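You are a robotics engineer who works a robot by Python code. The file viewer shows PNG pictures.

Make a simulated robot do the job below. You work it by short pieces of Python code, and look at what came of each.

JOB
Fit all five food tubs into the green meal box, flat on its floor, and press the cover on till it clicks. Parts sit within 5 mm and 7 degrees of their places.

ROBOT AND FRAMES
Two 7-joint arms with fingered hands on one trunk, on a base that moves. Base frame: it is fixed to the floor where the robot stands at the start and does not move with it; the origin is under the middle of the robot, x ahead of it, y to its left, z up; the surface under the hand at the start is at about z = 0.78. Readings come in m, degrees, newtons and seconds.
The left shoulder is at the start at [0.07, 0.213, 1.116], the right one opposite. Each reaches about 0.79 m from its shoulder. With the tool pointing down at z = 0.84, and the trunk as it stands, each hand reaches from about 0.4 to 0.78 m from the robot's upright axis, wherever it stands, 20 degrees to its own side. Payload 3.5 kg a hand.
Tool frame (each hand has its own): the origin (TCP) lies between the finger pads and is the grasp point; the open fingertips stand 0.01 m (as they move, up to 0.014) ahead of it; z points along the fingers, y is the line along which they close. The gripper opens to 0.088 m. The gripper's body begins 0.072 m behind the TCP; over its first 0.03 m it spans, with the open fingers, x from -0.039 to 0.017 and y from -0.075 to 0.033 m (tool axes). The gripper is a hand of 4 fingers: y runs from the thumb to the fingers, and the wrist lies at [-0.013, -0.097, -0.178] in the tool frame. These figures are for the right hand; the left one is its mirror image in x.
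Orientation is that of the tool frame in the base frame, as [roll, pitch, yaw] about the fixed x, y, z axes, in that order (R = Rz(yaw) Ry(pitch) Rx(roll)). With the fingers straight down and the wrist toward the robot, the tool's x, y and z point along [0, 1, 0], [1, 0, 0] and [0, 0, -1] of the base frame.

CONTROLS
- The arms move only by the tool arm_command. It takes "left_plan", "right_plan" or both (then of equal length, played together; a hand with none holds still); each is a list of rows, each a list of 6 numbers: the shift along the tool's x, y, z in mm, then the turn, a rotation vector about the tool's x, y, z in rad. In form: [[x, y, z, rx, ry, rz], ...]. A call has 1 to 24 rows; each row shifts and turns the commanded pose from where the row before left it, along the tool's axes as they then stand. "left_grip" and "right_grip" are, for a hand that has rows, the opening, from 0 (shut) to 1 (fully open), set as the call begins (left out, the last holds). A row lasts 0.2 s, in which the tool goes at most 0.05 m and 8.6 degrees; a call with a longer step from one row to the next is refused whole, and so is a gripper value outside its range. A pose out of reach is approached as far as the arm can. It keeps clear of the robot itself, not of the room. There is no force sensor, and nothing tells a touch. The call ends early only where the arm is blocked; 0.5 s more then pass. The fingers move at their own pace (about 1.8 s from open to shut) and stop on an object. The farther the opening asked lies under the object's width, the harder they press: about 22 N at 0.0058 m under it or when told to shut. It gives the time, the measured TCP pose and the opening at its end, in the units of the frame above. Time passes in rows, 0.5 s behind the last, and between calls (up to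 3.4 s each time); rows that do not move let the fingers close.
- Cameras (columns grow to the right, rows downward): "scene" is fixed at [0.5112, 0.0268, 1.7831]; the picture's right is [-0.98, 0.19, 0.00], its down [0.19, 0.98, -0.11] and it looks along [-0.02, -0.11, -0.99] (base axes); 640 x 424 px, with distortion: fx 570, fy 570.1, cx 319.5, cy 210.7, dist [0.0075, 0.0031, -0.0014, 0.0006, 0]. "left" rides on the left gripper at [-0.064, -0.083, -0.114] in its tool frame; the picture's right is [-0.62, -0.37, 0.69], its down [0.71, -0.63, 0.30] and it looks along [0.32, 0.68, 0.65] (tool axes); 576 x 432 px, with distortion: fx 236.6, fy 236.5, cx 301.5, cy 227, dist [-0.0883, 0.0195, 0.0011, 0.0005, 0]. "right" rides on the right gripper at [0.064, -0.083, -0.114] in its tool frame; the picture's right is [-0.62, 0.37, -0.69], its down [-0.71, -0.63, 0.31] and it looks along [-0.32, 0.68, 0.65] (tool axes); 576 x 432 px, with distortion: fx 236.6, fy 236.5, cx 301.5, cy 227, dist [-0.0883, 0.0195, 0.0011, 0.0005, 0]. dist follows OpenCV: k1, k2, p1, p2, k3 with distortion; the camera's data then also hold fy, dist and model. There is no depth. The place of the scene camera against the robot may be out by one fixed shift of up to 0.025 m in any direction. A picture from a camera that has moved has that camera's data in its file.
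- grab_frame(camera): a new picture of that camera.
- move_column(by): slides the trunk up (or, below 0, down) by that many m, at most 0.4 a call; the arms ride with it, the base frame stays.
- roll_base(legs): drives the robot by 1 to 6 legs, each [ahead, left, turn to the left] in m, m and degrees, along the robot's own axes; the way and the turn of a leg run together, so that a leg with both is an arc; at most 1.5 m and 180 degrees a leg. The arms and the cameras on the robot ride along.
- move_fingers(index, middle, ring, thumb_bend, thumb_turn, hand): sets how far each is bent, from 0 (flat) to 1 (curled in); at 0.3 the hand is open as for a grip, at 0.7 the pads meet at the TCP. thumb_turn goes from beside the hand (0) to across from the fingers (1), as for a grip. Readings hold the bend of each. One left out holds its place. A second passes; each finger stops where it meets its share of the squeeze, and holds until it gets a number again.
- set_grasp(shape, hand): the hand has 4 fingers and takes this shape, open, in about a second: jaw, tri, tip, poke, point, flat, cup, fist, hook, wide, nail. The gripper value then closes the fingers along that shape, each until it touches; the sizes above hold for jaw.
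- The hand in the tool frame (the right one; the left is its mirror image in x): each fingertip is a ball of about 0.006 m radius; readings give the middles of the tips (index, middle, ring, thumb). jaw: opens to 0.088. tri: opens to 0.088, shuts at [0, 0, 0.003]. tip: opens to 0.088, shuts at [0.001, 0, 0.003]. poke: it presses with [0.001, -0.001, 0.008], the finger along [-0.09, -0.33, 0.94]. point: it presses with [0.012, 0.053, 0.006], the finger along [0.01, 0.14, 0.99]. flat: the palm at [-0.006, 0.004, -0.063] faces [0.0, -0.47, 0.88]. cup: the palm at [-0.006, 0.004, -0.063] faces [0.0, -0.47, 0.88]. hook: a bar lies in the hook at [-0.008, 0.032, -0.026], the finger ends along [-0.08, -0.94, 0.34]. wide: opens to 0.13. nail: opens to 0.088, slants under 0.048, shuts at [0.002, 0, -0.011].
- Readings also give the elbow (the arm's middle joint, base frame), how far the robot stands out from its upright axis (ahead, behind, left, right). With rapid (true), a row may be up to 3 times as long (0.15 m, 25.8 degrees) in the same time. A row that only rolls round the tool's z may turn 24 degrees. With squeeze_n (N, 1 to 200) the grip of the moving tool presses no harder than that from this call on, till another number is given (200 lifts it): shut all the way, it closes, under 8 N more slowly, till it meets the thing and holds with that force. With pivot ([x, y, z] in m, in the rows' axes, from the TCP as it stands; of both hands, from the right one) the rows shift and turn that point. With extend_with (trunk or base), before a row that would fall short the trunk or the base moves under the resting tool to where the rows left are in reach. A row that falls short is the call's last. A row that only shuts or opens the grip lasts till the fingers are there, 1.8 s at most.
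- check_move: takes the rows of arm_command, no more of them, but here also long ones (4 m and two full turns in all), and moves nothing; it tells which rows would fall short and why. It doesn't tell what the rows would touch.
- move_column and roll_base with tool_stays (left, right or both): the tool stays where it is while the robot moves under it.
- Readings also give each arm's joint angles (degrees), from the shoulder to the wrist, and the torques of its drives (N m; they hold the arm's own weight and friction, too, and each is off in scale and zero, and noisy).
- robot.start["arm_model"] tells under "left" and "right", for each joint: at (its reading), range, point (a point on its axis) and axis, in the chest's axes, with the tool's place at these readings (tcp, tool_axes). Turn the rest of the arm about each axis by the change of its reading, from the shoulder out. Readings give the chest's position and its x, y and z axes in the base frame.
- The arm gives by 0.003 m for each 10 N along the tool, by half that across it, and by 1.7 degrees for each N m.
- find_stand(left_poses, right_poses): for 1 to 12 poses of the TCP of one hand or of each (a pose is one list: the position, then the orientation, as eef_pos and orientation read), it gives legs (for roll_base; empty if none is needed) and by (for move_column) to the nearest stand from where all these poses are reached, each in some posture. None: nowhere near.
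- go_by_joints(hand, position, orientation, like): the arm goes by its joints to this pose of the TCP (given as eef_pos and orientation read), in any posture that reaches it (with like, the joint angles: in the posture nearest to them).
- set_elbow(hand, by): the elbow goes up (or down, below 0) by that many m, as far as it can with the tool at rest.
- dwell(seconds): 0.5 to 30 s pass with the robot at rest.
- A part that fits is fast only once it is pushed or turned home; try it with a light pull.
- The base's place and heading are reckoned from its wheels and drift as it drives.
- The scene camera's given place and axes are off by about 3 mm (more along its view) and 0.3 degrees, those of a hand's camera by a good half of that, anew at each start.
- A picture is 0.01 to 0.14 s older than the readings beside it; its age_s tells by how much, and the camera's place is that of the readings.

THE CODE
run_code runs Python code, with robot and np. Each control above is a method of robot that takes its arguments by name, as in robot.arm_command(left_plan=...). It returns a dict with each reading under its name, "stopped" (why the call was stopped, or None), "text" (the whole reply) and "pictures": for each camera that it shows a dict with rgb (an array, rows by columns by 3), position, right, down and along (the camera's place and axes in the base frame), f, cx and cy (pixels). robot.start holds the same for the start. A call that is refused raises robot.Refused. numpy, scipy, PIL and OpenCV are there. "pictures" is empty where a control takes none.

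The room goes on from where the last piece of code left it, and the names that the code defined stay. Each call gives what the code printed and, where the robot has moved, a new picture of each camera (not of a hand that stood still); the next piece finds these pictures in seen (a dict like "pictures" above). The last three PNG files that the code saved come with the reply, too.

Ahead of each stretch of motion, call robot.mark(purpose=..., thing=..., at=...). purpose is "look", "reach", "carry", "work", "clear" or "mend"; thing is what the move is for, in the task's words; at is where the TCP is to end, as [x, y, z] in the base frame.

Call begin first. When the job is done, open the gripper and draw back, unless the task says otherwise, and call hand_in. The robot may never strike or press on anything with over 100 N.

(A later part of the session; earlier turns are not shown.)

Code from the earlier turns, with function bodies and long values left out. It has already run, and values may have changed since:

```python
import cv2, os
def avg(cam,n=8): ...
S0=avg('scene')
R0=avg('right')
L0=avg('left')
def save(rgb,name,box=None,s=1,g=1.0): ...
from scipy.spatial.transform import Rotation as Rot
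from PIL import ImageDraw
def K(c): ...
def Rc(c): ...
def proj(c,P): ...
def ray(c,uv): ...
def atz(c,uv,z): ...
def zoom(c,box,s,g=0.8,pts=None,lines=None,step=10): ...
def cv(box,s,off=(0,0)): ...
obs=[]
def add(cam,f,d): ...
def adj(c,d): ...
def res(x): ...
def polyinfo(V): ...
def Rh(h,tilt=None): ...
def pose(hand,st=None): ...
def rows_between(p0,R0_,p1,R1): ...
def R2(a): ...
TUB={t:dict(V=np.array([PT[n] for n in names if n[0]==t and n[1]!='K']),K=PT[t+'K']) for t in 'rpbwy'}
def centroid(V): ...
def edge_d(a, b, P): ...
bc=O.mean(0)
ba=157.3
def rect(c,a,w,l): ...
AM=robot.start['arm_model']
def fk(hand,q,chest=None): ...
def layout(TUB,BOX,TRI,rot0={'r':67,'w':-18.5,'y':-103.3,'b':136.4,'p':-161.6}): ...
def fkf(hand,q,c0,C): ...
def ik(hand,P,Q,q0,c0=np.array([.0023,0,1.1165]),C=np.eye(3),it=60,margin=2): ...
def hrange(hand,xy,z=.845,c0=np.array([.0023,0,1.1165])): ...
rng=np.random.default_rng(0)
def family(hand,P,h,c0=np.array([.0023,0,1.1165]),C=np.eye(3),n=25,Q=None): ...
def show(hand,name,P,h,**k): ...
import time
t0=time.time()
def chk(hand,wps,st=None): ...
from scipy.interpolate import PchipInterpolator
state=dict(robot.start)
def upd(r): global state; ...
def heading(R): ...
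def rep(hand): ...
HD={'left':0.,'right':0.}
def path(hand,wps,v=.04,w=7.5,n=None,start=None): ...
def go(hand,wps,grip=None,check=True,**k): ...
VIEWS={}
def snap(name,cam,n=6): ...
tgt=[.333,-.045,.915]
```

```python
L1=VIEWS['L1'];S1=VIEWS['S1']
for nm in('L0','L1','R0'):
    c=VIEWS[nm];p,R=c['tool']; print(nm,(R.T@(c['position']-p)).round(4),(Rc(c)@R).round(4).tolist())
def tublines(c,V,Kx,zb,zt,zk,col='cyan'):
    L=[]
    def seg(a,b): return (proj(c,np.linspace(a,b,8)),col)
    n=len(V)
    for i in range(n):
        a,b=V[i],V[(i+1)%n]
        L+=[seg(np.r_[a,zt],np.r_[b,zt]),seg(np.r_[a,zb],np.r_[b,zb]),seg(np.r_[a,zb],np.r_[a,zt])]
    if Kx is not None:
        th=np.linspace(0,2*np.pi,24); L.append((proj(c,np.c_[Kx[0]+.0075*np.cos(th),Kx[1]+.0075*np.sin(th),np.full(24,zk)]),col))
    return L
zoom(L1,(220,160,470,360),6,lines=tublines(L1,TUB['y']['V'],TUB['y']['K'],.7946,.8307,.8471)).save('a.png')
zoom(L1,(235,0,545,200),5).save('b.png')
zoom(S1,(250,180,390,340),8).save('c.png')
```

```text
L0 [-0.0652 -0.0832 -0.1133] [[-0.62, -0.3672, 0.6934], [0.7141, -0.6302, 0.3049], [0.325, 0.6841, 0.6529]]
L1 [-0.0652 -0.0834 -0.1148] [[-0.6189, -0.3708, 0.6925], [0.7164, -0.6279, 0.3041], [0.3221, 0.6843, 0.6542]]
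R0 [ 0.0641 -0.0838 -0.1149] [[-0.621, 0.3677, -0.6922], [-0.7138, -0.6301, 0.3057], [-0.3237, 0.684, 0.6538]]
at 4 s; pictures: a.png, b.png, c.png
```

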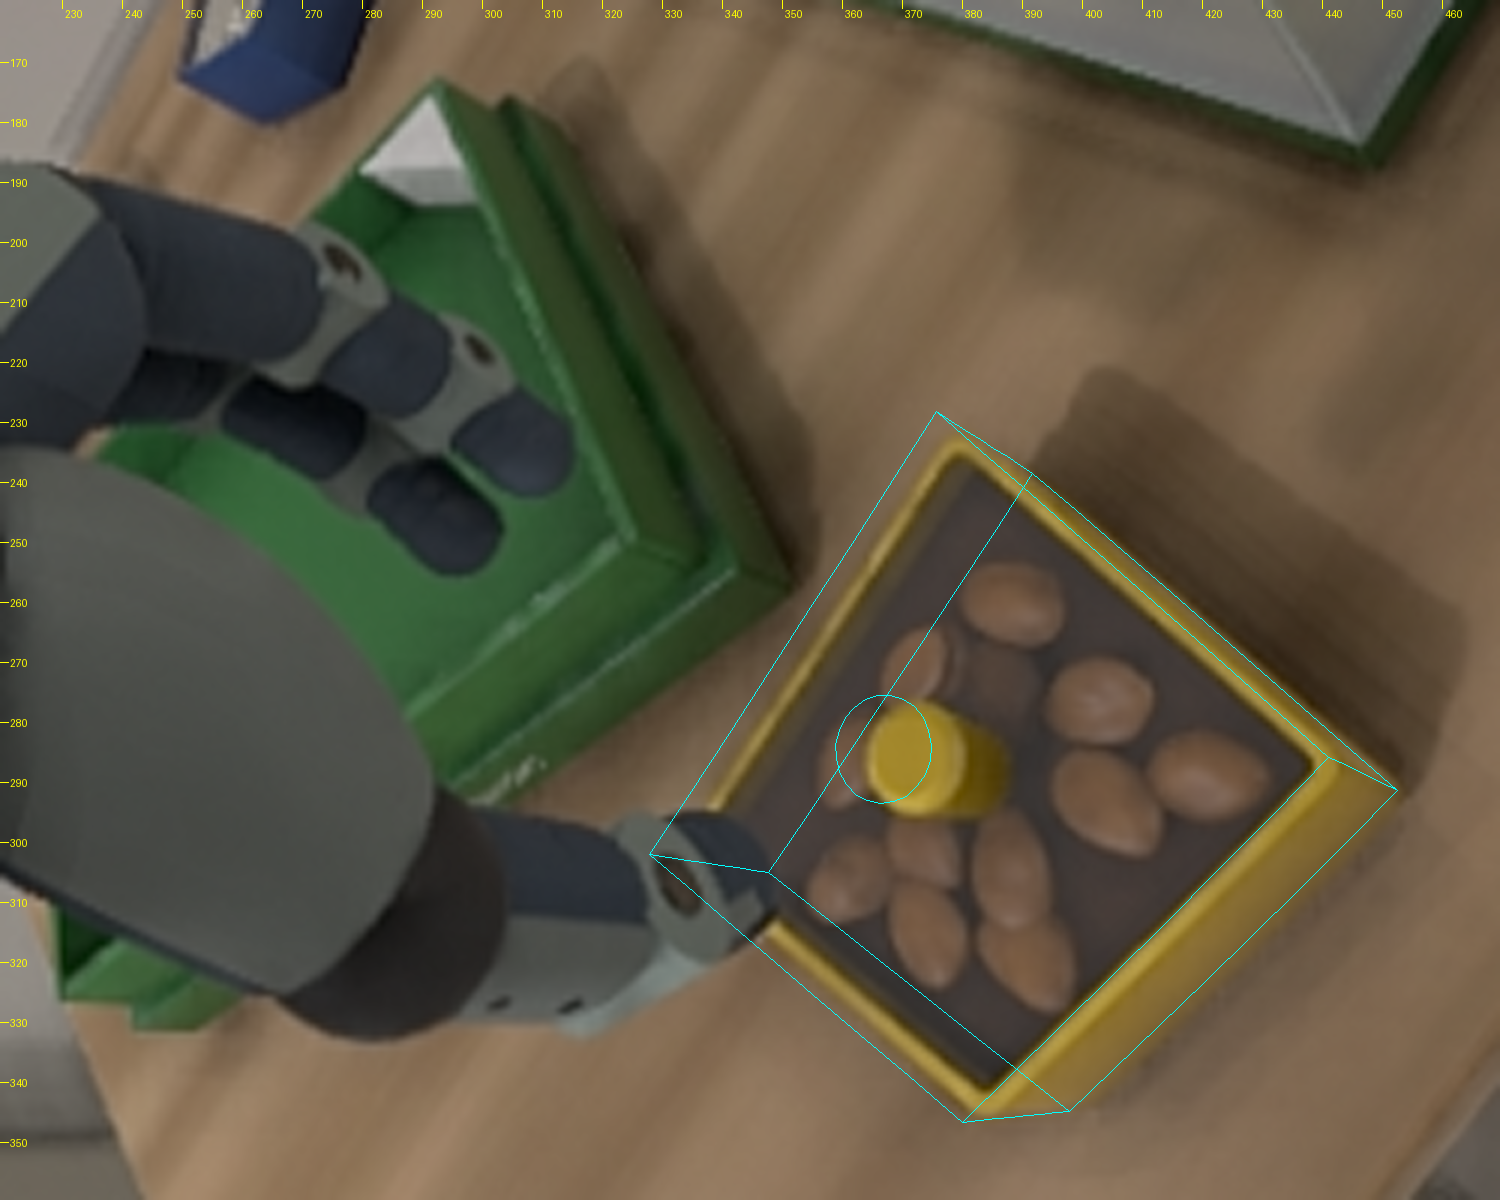

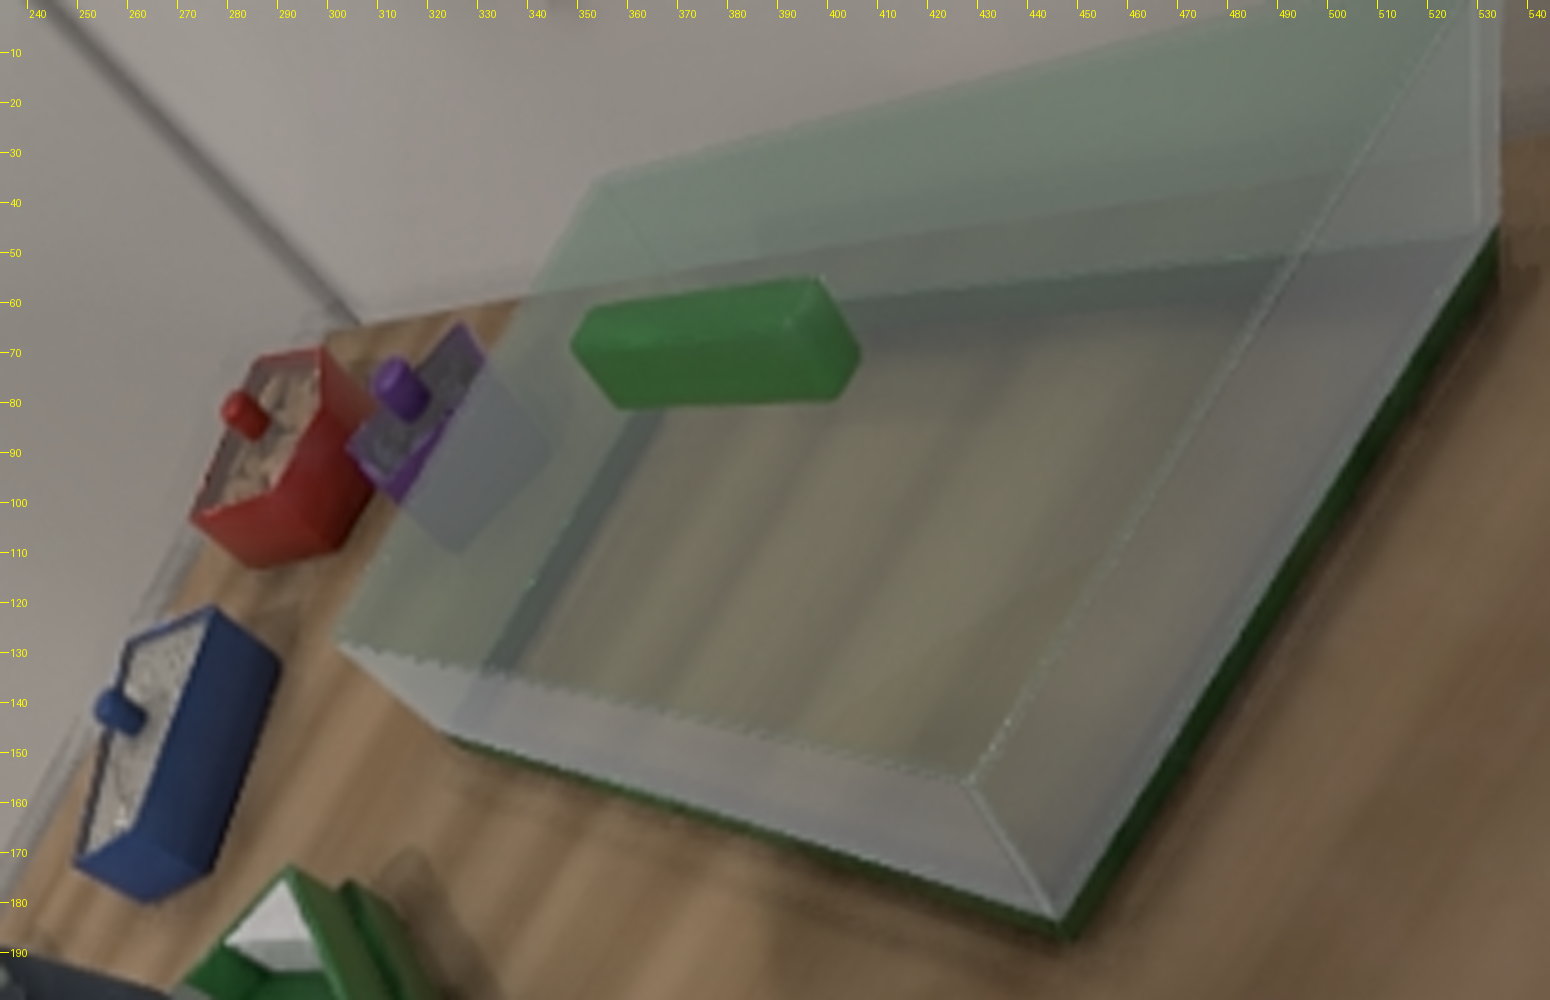

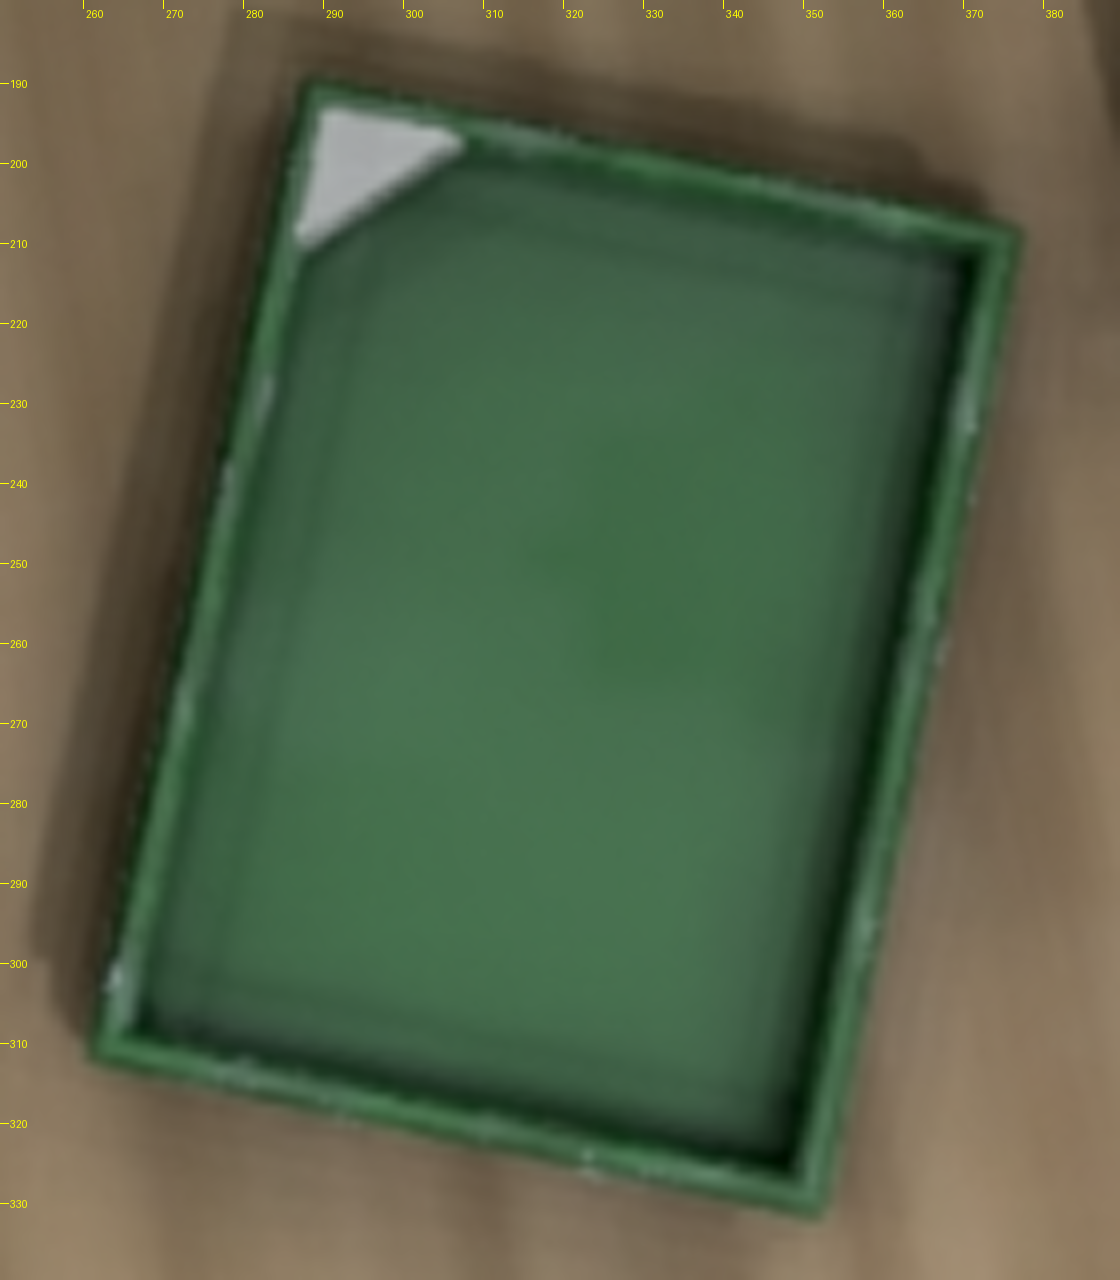

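```python
src=r'''
from scipy.ndimage import map_coordinates, gaussian_filter1d
PR={};SG={};MU={}   # value, prior sigma, prior mean
def par(n,v,s):
    PR[n]=np.atleast_1d(np.array(v,float)).copy(); MU[n]=PR[n].copy(); SG[n]=np.broadcast_to(np.array(s,float),PR[n].shape).copy()
def rv(v): return cv2.Rodrigues(np.asarray(v,float))[0]
def camof(vn,P=None):
    P=P or PR; c=VIEWS[vn]
    if '_R' not in c: c['_R']=Rc(c)
    R=c['_R']; p=np.asarray(c['position'],float)
    d=P['m_'+c['cam']]
    if c['cam']=='scene': return p+d[:3],R@rv(d[3:]).T
    e=P['v_'+vn]
    return p+R.T@d[:3]+e[:3], rv(d[3:])@R@rv(e[3:]).T
MOUNT={'left':(np.array([-.0645,-.083,-.114]),np.array([[-.62,-.369,.6925],[.7145,-.6295,.3045],[.3235,.684,.6538]])),
       'right':(np.array([.064,-.0832,-.1143]),np.array([[-.62,.369,-.6925],[-.7145,-.6295,.3045],[-.3235,.684,.6538]]))}
def toolof(vn,P=None):
    P=P or PR; c=VIEWS[vn]; camof(vn,P); e=P['v_'+vn]; t,M=MOUNT[c['cam']]
    R=rv(e[3:])@c['_R'].T@M
    return np.asarray(c['position'])+e[:3]-R@t,R
def camd(vn):
    p,R=camof(vn); c=dict(VIEWS[vn]); c['position']=p; c['right'],c['down'],c['along']=R; return c
def inset(V,d):
    n=len(V); e=np.roll(V,-1,0)-V; e=e/np.linalg.norm(e,axis=1,keepdims=True); N=np.c_[e[:,1],-e[:,0]]; N0=np.roll(N,1,0)
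    return V+d*(N+N0)/(1+np.sum(N*N0,1))[:,None]
TH=-np.arange(16)*2*np.pi/16; CIRC=np.c_[np.cos(TH),np.sin(TH)]
def rectl(w,l): return np.array([[-w/2,l/2],[w/2,l/2],[w/2,-l/2],[-w/2,-l/2]])
def prisms(inst,P=None):
    """inst=(kind,posename) -> {part:(top nx3,bottom nx3)}"""
    P=P or PR; k,pn=inst; q=P[pn]; zt=P['zt'][0]
    if len(q)==3:
        z=zt+(P['box'][5] if pn.endswith('_in') or '_in' in pn else 0); R=rv([0,0,np.radians(q[2])]); t=np.array([q[0],q[1],z])
    else:
        R=rv(np.radians([q[4],q[5],0]))@rv([0,0,np.radians(q[2])]); t=np.array([q[0],q[1],q[3]])
    def pr(V,z0,z1):
        return (np.c_[V,np.full(len(V),z1)]@R.T+t,np.c_[V,np.full(len(V),z0)]@R.T+t)
    if k in 'rwybp':
        V=P['V'+k].reshape(-1,2); H,hk,rk,tw=P['tub']
        return {'body':pr(V,0,H),'hole':pr(inset(V,tw),H-.004,H),'knob':pr(CIRC*rk,H,H+hk)}
    if k=='B':
        w,l,tw,H,hl,hf,lw,ta,tb,ht=P['box']; I=rectl(w,l)
        T=np.array([I[0],I[0]+[ta,0],I[0]-[0,tb]])
        return {'base':pr(rectl(w+2*tw+2*lw,l+2*tw+2*lw),0,hl),'wall':pr(rectl(w+2*tw,l+2*tw),hl,H),'hole':pr(I,hf,H),'tri':pr(T,hf,ht)}
    if k=='C':
        w,l,H,hb,hw,hl,hh=P['cov']
        return {'shell':pr(rectl(w,l),0,H),'band':pr(rectl(w,l),0,hb),'bar':pr(rectl(hw,hl),H,H+hh)}
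def seg3(pz,part,typ,i):
    T,B=pz[part]; n=len(T)
    if typ=='t': return T[i],T[(i+1)%n]
    if typ=='b': return B[i],B[(i+1)%n]
    return B[i],T[i]
def planes(T,B):
    n=len(T); up=T[0]-B[0]; up=up/np.linalg.norm(up); e=np.roll(T,-1,0)-T
    N=np.cross(up,e); N/=np.linalg.norm(N,axis=1,keepdims=True)
    return np.r_[N,[up],[-up]],np.r_[np.sum(N*T,1),up@T[0],-up@B[0]]
def hit(o,X,T,B,grow=0.,tmax=None):
    N,d=planes(T,B); D=X-o; L=np.linalg.norm(D,axis=1); D=D/L[:,None]
    den=D@N.T; num=(d+grow-N@o)[None,:]; t=num/np.where(np.abs(den)<1e-12,1e-12,den)
    t0=np.max(np.where(den<0,t,-9),1); t1=np.min(np.where(den>=0,t,9),1)
    return (t0<t1)&(t0<L-0.002)
def solids(inst):
    pz=prisms(inst); k=inst[0]
    if k=='B':
        (T,B),(Ti,Bi)=pz['wall'],pz['hole']; out=[('base',pz['base']),('tri',pz['tri'])]
        for i in range(4):
            j=(i+1)%4; top=np.array([T[i],T[j],Ti[j],Ti[i]]); out.append(('w%d'%i,(top,top+(B[0]-T[0]))))
        return out
    if k=='C': return [('shell',pz['shell']),('bar',pz['bar'])]
    return [('body',pz['body']),('knob',pz['knob'])]
def edges_for(inst,o):
    pz=prisms(inst); out=[]
    for part,(T,B) in pz.items():
        N,d=planes(T,B); n=len(T); fr=(N@o-d)>0; f=fr[:n]
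        for i in range(n):
            if part=='hole':
                if f[i] or inst[0]=='B': out.append((part,'t',i))
            elif part=='tri':
                out.append((part,'t',i))
                if i==1 and f[i]: out.append((part,'b',i))
            elif part=='band':
                if f[i]: out.append((part,'t',i))
            else:
                if not f[i] or (part=='shell'): out.append((part,'t',i))
                if f[i] and part!='wall': out.append((part,'b',i))
                if f[i]!=f[i-1]: out.append((part,'v',i))
    return out
EOBS={};POBS=[];TOBS=[]
def measure(vn,use=None,rad=2.5,step=5.,mincon=5,skip=()):
    c=camd(vn); V=VIEWS[vn]; o=c['position']; img=np.asarray(V['rgb'],np.float32); Hh,Ww=img.shape[:2]
    mask=np.zeros((Hh,Ww),np.uint8)
    for m in V.get('mask',[]): cv2.fillPoly(mask,[np.array(m,np.int32)],1)
    sol=[(ins,nm,s) for ins in V['insts'] for nm,s in solids(ins)]; out=[]
    ss=np.arange(-rad-1.5,rad+1.51,.25)
    for ins in V['insts']:
        if use and ins[0] not in use: continue
        pz=prisms(ins)
        for e in edges_for(ins,o):
            if (ins[0],)+e in skip or (ins[0],e[0]) in skip or (ins[0],e[0],e[1]) in skip: continue
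            a,b=seg3(pz,*e)
            qa=(np.array([a,b])-o)@c['along']
            if qa.min()<.03: continue
            uv=proj(c,[a,b]); L=np.linalg.norm(uv[1]-uv[0])
            if L>900: continue
            if e[0]=='knob' and e[1]!='v': ts=np.array([.5]); hw=min(L/2,1.)
            else:
                if L<7: continue
                m=max(1,int((L-5)/step)); ts=(2.5+(np.arange(m)+.5)*(L-5)/m)/L; hw=(L-5)/m/2
            X=a+np.outer(ts,b-a); ok=np.ones(len(X),bool)
            for ins2,nm,s in sol:
                if ins2==ins:
                    if ins[0]=='B':
                        if e[1]=='t' and e[0] in('wall','hole'): continue
                        ok&=~hit(o,X,*s,grow=-.0003)
                    elif nm=='knob' and e[0]!='knob' or nm=='bar' and e[0]!='bar': ok&=~hit(o,X,*s,grow=.003)
                else: ok&=~hit(o,X,*s,grow=.002)
            q=(X-o)@Rc(c).T; ok&=np.hypot(q[:,0],q[:,1])/q[:,2]<1.9
            for x in X[ok]:
                u=proj(c,[x,x+(b-a)*1e-3]); t=u[1]-u[0]; t/=np.linalg.norm(t); n=np.array([-t[1],t[0]]); u=u[0]
                if not(5<u[0]<Ww-6 and 5<u[1]<Hh-6) or mask[int(u[1]),int(u[0])]: continue
                G=u+ss[:,None,None]*n+np.linspace(-hw,hw,5)[None,:,None]*t
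                pf=cv2.remap(img,G[...,0].astype(np.float32),G[...,1].astype(np.float32),cv2.INTER_CUBIC).mean(1)
                g=np.linalg.norm(gaussian_filter1d(pf,1.6,axis=0,order=1),axis=1)*4
                pk=[i for i in range(6,len(ss)-6) if g[i]>=g[i-1] and g[i]>g[i+1] and g[i]>mincon]
                if not pk: continue
                i=max(pk,key=lambda i:g[i]*np.exp(-.5*(ss[i]/(rad*.55))**2))
                s=ss[i]+.25*.5*(g[i-1]-g[i+1])/(g[i-1]-2*g[i]+g[i+1])
                out.append((ins,e,u+s*n,g[i]))
    keys=sorted({(a[0],a[1]) for a in out}); 
    if not out: EOBS.pop(vn,None); return
    uv=np.array([a[2] for a in out]); d=ray(V,uv)@Rc(V).T
    sig=np.array([.35 if a[3]>14 else .6 for a in out])
    cnt={k:sum((a[0],a[1])==k for a in out) for k in keys}
    sig=sig*np.array([np.sqrt(max(1,cnt[(a[0],a[1])]/3))*(1.8 if a[1][0]=='knob' else 1) for a in out])
    EOBS[vn]=dict(keys=keys,idx=np.array([keys.index((a[0],a[1])) for a in out]),d=d,uv=uv,sig=sig,sc=V['f']/d[:,2]**1.3)
def eres(vn,P,cache):
    E=EOBS[vn]; o,R=camof(vn,P); S=[]
    for ins,e in E['keys']:
        if ins not in cache: cache[ins]=prisms(ins,P)
        S.append(seg3(cache[ins],*e))
    S=(np.array(S)-o)@R.T; N=np.cross(S[:,0],S[:,1]); N/=np.linalg.norm(N,axis=1,keepdims=True)
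    return np.sum(N[E['idx']]*E['d'],1)*E['sc']
def pres(P,cache,views):
    r=[]
    for vn,ins,part,typ,i,uv,sg,dd in POBS:
        if vn not in views: continue
        if ins not in cache: cache[ins]=prisms(ins,P)
        T,B=cache[ins][part]; A=T if typ=='t' else B; X=A.mean(0) if i is None else A[i]
        o,R=camof(vn,P); q=R@(X-o); r+=list((q[:2]/q[2]-dd)*VIEWS[vn]['f']/sg)
    for vn,tip,uv,sg,dd in TOBS:
        if vn not in views: continue
        p,Rt=toolof(vn,P); o,R=camof(vn,P); q=R@(p+Rt@tip-o); r+=list((q[:2]/q[2]-dd)*VIEWS[vn]['f']/sg)
    return np.array(r)
def nrm(vn,uv):
    d=(ray(VIEWS[vn],uv)@Rc(VIEWS[vn]).T)[0]; return d[:2]/d[2]
def addp(vn,ins,part,typ,i,uv,sg=1.): POBS.append((vn,ins,part,typ,i,uv,sg,nrm(vn,uv)))
def addt(vn,tip,uv,sg=1.): TOBS.append((vn,np.array(tip),uv,sg,nrm(vn,uv)))
EXTRA=[]
def solve(free=None,views=None,edges=True,it=6,verbose=True):
    free=list(PR) if free is None else free; views=views or [v for v in VIEWS if 'insts' in VIEWS[v]]
    ev=[v for v in views if v in EOBS] if edges else []
    def dep(n,v):
        if n.startswith('v_'): return n=='v_'+v
        if n.startswith('m_'): return VIEWS[v]['cam']==n[2:]
        if n.startswith('q_'): return any(k[0][1]==n for k in EOBS[v]['keys'])
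        if n[0]=='V': return any(k[0][0]==n[1] for k in EOBS[v]['keys'])
        return True
    def parts(P,base=None,n=None):
        cache={}; r=[base[i] if base is not None and not dep(n,v) else eres(v,P,cache)/EOBS[v]['sig'] for i,v in enumerate(ev)]
        r.append(pres(P,cache,views)); r.append(np.concatenate([np.zeros(0)]+[f(P) for f in EXTRA])); return r
    for k in range(it):
        b=parts(PR); r0=np.concatenate(b); J=[]
        for n in free:
            for j in range(len(PR[n])):
                h=1e-6; old=PR[n][j]; PR[n][j]+=h; J.append((np.concatenate(parts(PR,b,n))-r0)/h); PR[n][j]=old
        J=np.array(J).T; x=np.concatenate([PR[n] for n in free]); mu=np.concatenate([MU[n] for n in free]); sg=np.concatenate([SG[n] for n in free])
        dx=np.zeros(len(x)); ne=len(r0)-len(b[-1])
        for _ in range(8):
            rr=r0+J@dx; w=1/(1+(rr/1.2)**2) if (k>0 or _>2) else 1/np.sqrt(1+rr**2); w[ne:]=1
            A=J.T@(J*w[:,None])+np.diag(1/sg**2); dx=-np.linalg.solve(A,J.T@(w*r0)+(x-mu)/sg**2)
        i=0
        for n in free: PR[n]+=dx[i:i+len(PR[n])]; i+=len(PR[n])
    sd=np.sqrt(np.diag(np.linalg.inv(A))); i=0
    for n in free: SD[n]=sd[i:i+len(PR[n])]; i+=len(PR[n])
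    if verbose: print({v:(len(EOBS[v]['sig']),round(float(np.median(np.abs(eres(v,PR,{})))),2)) for v in ev})
SD={}
def showp(ns):
    for n in ns:
        s=np.full(len(PR[n]),1000.)
        if n[:2] in('m_','v_'): s[3:]=57.3
        if n[:2]=='q_':
            s[2]=1; s[4:]=1
        print(n,(PR[n]*s).round(2),'+-',(SD.get(n,0*s)*s).round(2))
def overlay(vn,box,s,g=.8,pts=True,extra=None):
    c=camd(vn); L=[]
    for ins in VIEWS[vn]['insts']:
        pz=prisms(ins)
        for e in edges_for(ins,c['position']):
            a,b=seg3(pz,*e); X=np.linspace(a,b,8); q=(X-c['position'])@Rc(c).T
            ok=(q[:,2]>.03)&(np.hypot(q[:,0],q[:,1])<2*q[:,2])
            if ok.sum()>1: L.append((proj(c,X[ok]),'cyan'))
    im=zoom(c,box,s,g,lines=L+(extra or [])); d=ImageDraw.Draw(im)
    if pts and vn in EOBS:
        for (u,v),r in zip(EOBS[vn]['uv'],eres(vn,PR,{})):
            x,y=(u-box[0]+.5)*s-.5,(v-box[1]+.5)*s-.5; d.ellipse([x-2,y-2,x+2,y+2],fill='red' if abs(r)>.7 else 'orange')
    return im
def addview(vn,insts,mask=None):
    V=VIEWS[vn]; V['insts']=list(insts); V['mask']=mask or []
    if V['cam']!='scene' and 'v_'+vn not in PR: par('v_'+vn,np.zeros(6),[.0005]*3+[np.radians(.08)]*3)
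'''
exec(src)
par('zt',.79,.02); par('m_scene',[.009,.016,-.008,0,0,0],[.015]*3+[np.radians(.3)]*3); MU['m_scene'][:]=0
for h in('left','right'): par('m_'+h,np.zeros(6),[.002]*3+[np.radians(.2)]*3)
par('tub',[.036,.016,.0075,.002],[.005,.005,.002,.001])
for t in 'rwybp':
    par('V'+t,(TUB[t]['V']-TUB[t]['K']).ravel(),.005); par('q_%s0'%t,[*TUB[t]['K'],0],[.02,.02,1e-4])
par('box',[.144,.198,.003,.04,.02,.016,.004,.03,.03,.04],[.005,.005,.001,.01,.01,.01,.003,.005,.005,.01])
par('q_B0',[*bc,ba],[.02,.02,5])
par('cov',[.158,.212,.06,.006,.012,.065,.02],[.01,.01,.02,.005,.005,.01,.01]); par('q_C0',[.465,-.245,90],[.03,.03,10])
I0={t:(t,'q_%s0'%t) for t in 'rwybpBC'}
HMASK=[[(0,215),(150,195),(215,180),(250,184),(300,200),(322,228),(312,262),(300,290),(345,290),(372,335),(370,358),(330,350),(270,335),(225,325),(205,432),(0,432)]]
mir=lambda M:[[(603-x,y) for x,y in m] for m in M]
addview('S0',I0.values(),[[(305,322),(380,305),(640,280),(640,424),(305,424)],[(250,0),(420,0),(412,75),(378,75),(350,62),(262,80)]])
addview('S1',I0.values(),[[(395,170),(640,120),(640,280),(400,215)],[(250,0),(420,0),(412,75),(378,75),(350,62),(262,80)]])
addview('R0',I0.values(),mir(HMASK)); addview('L0',I0.values(),HMASK); addview('L1',I0.values(),HMASK)
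for c,n,l,uv in obs:
    vn=c+'0'
    if n[0] in 'rwybp':
        if n[1]=='K': addp(vn,I0[n[0]],'knob','t',None,uv)
        else: addp(vn,I0[n[0]],'body',l,'ABCDE'.index(n[1]),uv)
    elif n[0]=='T': addp(vn,I0['B'],'tri','t' if l=='T' else 'b',int(n[1]),uv)
    else: addp(vn,I0['B'],'wall','t',int(n[1]),uv,1.5)
f=cv((220,160),6)
for a,p in [(('y','body','t',0),(955,432)),(('y','body','t',1),(1340,768)),(('y','body','t',2),(985,1120)),(('y','knob','t',None),(915,757)),(('y','body','b',1),(1400,790)),
  (('B','wall','t',0),(440,75)),(('B','wall','t',1),(634,540)),(('B','base','t',1),(735,567)),(('B','base','b',1),(793,588)),(('B','base','t',0),(507,94)),(('B','wall','b',1),(700,568)),(('B','tri','t',0),(432,95)),(('B','tri','t',2),(358,172)),(('B','wall','t',2),(60,998)),(('B','base','t',2),(132,1028))]:
    addp('L1',I0[a[0]],*a[1:],f(*p))
addt('L1',[-.0069,.028,.003],f(524,447),1.); addt('L1',[.0072,.028,.003],f(453,526),1.)
f=cv((235,0),5)
for a,p in [(('r','knob','t',None),(240,407)),(('p','knob','t',None),(393,377)),(('b','knob','t',None),(113,706)),(('b','body','t',1),(212,603)),(('b','body','t',3),(72,862)),(('b','body','b',1),(283,663)),(('b','body','b',2),(212,872)),(('r','body','t',4),(190,518)),(('r','body','t',1),(322,346)),(('p','body','t',0),(461,320))]:
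    addp('L1',I0[a[0]],*a[1:],f(*p))
print(prisms(I0['C'])['shell'][0])
# cover corners: 0 near-right,1 near-left,2 far-left,3 far-right
for a,p in [(('shell','t',1),(970,782)),(('shell','b',1),(1070,945)),(('shell','t',2),(333,642)),(('shell','t',3),(598,177)),(('band','t',1),(1060,918)),(('band','t',0),(1500,222)),(('shell','b',0),(1500,268)),(('band','t',2),(445,735)),(('bar','t',0),(820,275)),(('bar','t',1),(790,322)),(('bar','t',2),(570,346)),(('bar','t',3),(590,307)),(('bar','b',0),(863,352)),(('bar','b',1),(835,401)),(('bar','b',2),(617,410))]:
    addp('L1',I0['C'],*a,f(*p),1.5)
f=cv((240,20),7)
for a,p in [(('shell','t',1),(1101,768)),(('shell','t',2),(226,935)),(('shell','b',2),(238,985)),(('shell','b',1),(1080,828)),(('bar','t',0),(740,452)),(('bar','t',3),(457,505))]:
    addp('S0',I0['C'],*a,f(*p),1.)
f=cv((0,205),5)
for a,p in [(('shell','t',2),(896,78)),(('shell','t',3),(1296,460)),(('bar','t',3),(990,502)),(('bar','t',2),(952,470)),(('bar','t',0),(775,786)),(('bar','t',1),(724,758))]:
    addp('R0',I0['C'],*a,f(*p),1.)
t0=time.time(); solve(edges=False,it=4); print(time.time()-t0)
showp([n for n in PR if n[0]!='V'])
overlay('L1',(220,0,545,360),4).save('a.png')
```

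```text
[[ 0.359 -0.324  0.85 ]
 [ 0.359 -0.166  0.85 ]
 [ 0.571 -0.166  0.85 ]
 [ 0.571 -0.324  0.85 ]]
{}
8.833708047866821
zt [784.48] +- [1.83]
m_scene [ 8.12 19.44  2.17  0.1  -0.13 -0.23] +- [4.66 4.4  3.5  0.26 0.26 0.15]
m_left [ 0.49  1.62 -2.54  0.02  0.06 -0.03] +- [0.62 0.66 1.47 0.14 0.12 0.12]
m_right [-0.25  0.09  2.65  0.02  0.02  0.04] +- [1.37 1.35 1.43 0.15 0.15 0.14]
tub [37.62 15.53  7.5   2.  ] +- [0.74 0.98 2.   1.  ]
q_r0 [ 747.16 -263.07   -0.  ] +- [2.54 1.71 0.  ]
q_w0 [746.15  60.38  -0.  ] +- [2.44 1.49 0.  ]
q_y0 [330.82 -44.26   0.  ] +- [1.4  1.09 0.  ]
q_b0 [ 707.46 -124.22   -0.  ] +- [2.33 1.36 0.  ]
q_p0 [ 632.89 -267.56   -0.  ] +- [2.13 1.59 0.  ]
box [144.   198.8    3.39  43.68  20.32  20.25   4.62  29.85  29.51  43.44] +- [1.24 1.58 0.53 1.44 1.47 2.71 0.69 0.77 0.72 1.33]
q_B0 [516.74  23.74 156.79] +- [1.58 1.09 0.26]
cov [158.89 214.48  63.57   7.78  11.46  68.12  23.42] +- [1.23 1.3  1.31 1.64 0.76 0.84 1.16]
q_C0 [ 452.98 -243.81   89.72] +- [1.44 1.21 0.23]
v_R0 [ 0.1  -0.05 -0.12 -0.    0.01  0.  ] +- [0.49 0.49 0.49 0.08 0.08 0.08]
v_L0 [-0.15  0.01 -0.08  0.    0.03 -0.04] +- [0.48 0.48 0.48 0.07 0.07 0.07]
v_L1 [ 0.02  0.02  0.2  -0.   -0.04  0.04] +- [0.48 0.47 0.48 0.07 0.07 0.07]
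at 4 s; pictures: a.png
```

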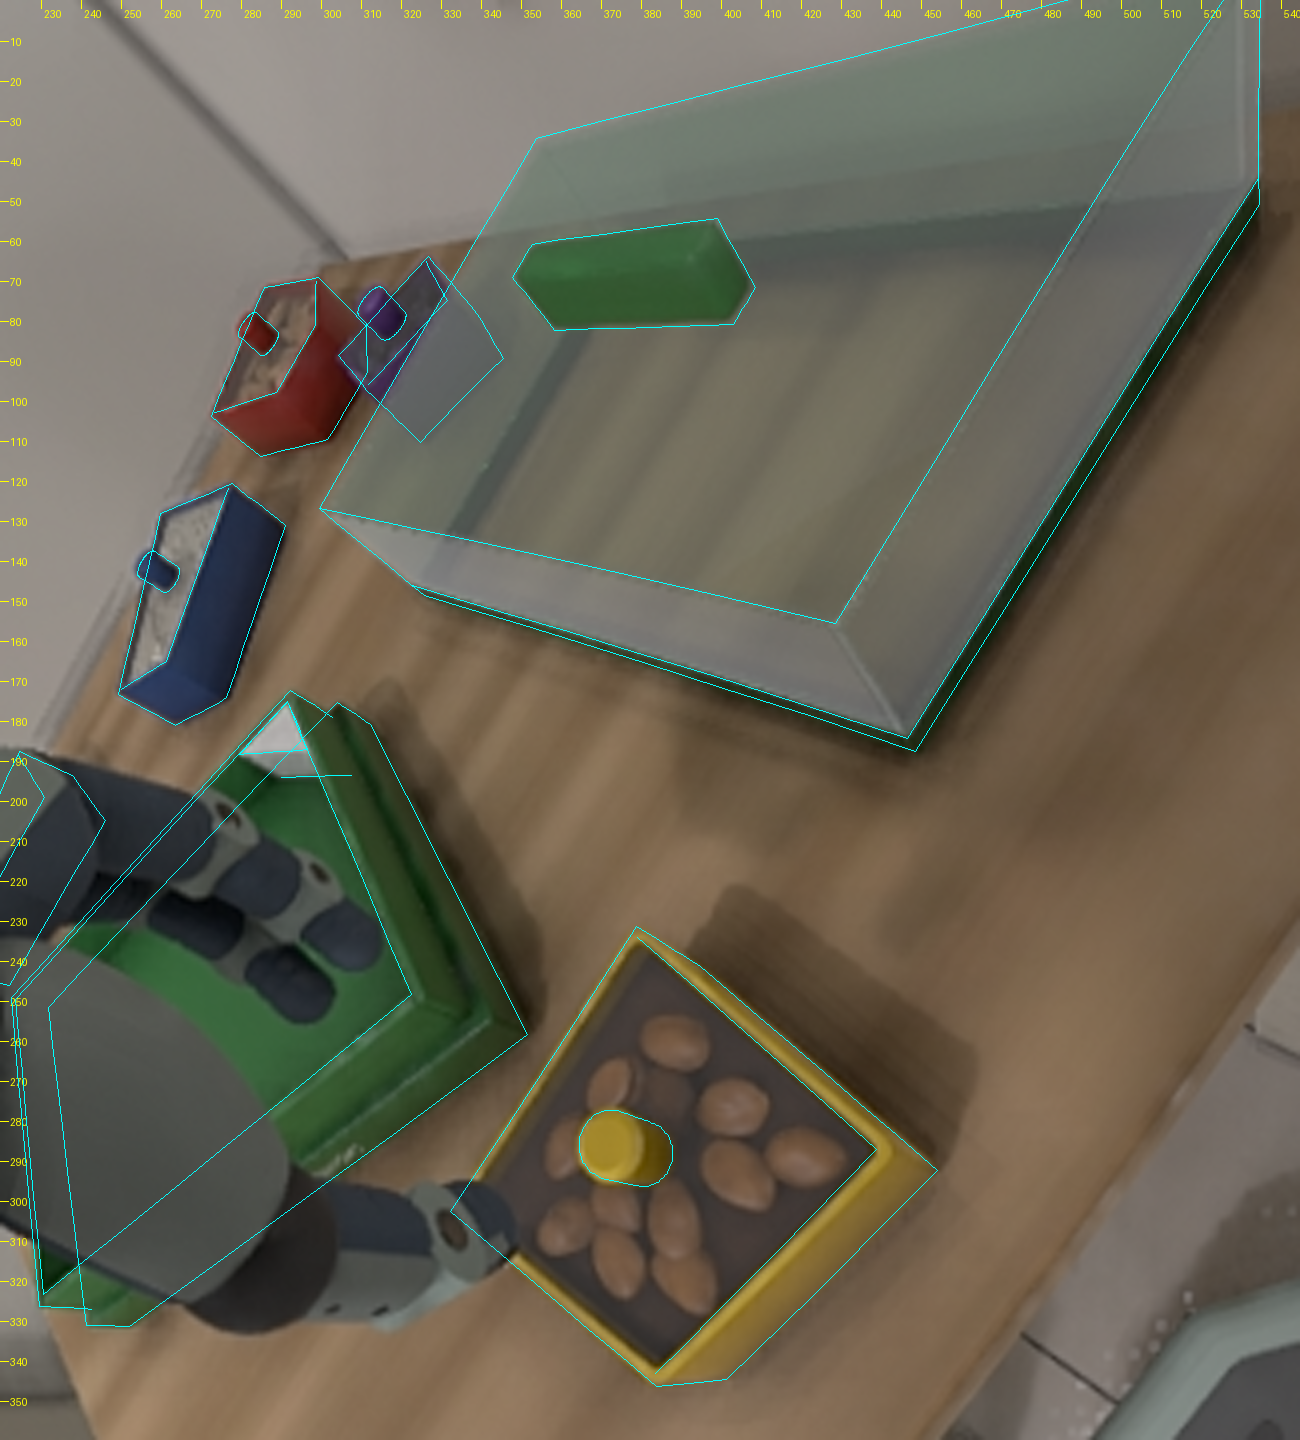

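```python
POBS[:]=[(a,b,c,d,e,f_,g*2,h) for a,b,c,d,e,f_,g,h in POBS]
EXTRA.append(lambda P:np.concatenate([centroid(P['V'+t].reshape(-1,2))/.0005 for t in 'rwybp']))
t0=time.time()
for rad in(2.2,1.5):
    for v in('S0','S1','R0','L0','L1'): measure(v,rad=rad)
    solve(it=2)
print(time.time()-t0)
showp([n for n in PR if n[0]!='V'])
for t in 'rwybp':
    L,a,ang,A=polyinfo(PR['V'+t].reshape(-1,2)*1000); print(t,L.round(1),ang.round(1))
overlay('L1',(220,160,470,360),6).save('a.png');overlay('S1',(120,70,390,360),5).save('b.png');overlay('L0',(335,20,576,330),5).save('c.png')
```

```text
{'S0': (602, 0.29), 'R0': (530, 0.24), 'L0': (429, 0.22), 'L1': (496, 0.23), 'S1': (588, 0.27)}
{'S0': (597, 0.28), 'R0': (531, 0.23), 'L0': (415, 0.18), 'L1': (496, 0.2), 'S1': (586, 0.26)}
18.877512216567993
zt [783.18] +- [1.48]
m_scene [13.85 14.48  1.22  0.39  0.2  -0.32] +- [2.59 2.27 2.24 0.13 0.14 0.11]
m_left [ 0.29  1.75 -1.92 -0.02  0.01 -0.01] +- [0.54 0.56 1.37 0.1  0.08 0.09]
m_right [-0.62  0.55  2.73 -0.03  0.   -0.06] +- [1.02 0.99 1.29 0.11 0.1  0.1 ]
tub [39.84 16.87  7.22  1.49] +- [0.25 0.27 0.09 0.11]
q_r0 [ 746.82 -262.55   -0.  ] +- [1.87 1.25 0.  ]
q_w0 [745.87  60.12  -0.  ] +- [1.78 1.04 0.  ]
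q_y0 [330.65 -44.54  -0.  ] +- [1.09 0.73 0.  ]
q_b0 [ 707.36 -124.17   -0.  ] +- [1.71 1.   0.  ]
q_p0 [ 631.84 -266.61   -0.  ] +- [1.61 1.14 0.  ]
box [143.25 199.49   3.81  45.37  17.75  23.5    4.2   29.68  29.57  45.26] +- [0.45 0.6  0.11 0.33 1.61 0.73 0.17 0.42 0.41 0.38]
q_B0 [516.84  24.11 156.88] +- [1.27 0.77 0.12]
cov [158.92 214.92  64.71  10.12  11.52  66.92  23.67] +- [0.53 0.66 0.38 0.4  0.23 0.45 0.33]
q_C0 [ 453.51 -243.45   89.84] +- [1.28 0.95 0.13]
v_R0 [ 0.08 -0.06 -0.15  0.01 -0.01 -0.  ] +- [0.49 0.49 0.49 0.07 0.08 0.08]
v_L0 [-0.24  0.22 -0.13 -0.01  0.03 -0.11] +- [0.45 0.45 0.45 0.06 0.07 0.06]
v_L1 [ 0.13 -0.18  0.28  0.   -0.05  0.11] +- [0.45 0.44 0.45 0.06 0.06 0.06]
r [63.2 39.8 41.4 64.2 89.2] [ 71.3 134.2 136.1 102.8  95.6]
w [ 66.  117.5  41.4 126.9] [78.7 89.9 99.6 91.8]
y [77.4 70.1 65.7 86.7] [ 81.4  89.5 104.2  84.9]
b [ 68.3 100.   41.7 119.2] [ 74.1  91.9 108.7  85.2]
p [44.7 50.1 45.  58.4] [83.7 96.8 93.9 85.6]
at 4 s; pictures: a.png, b.png, c.png
```

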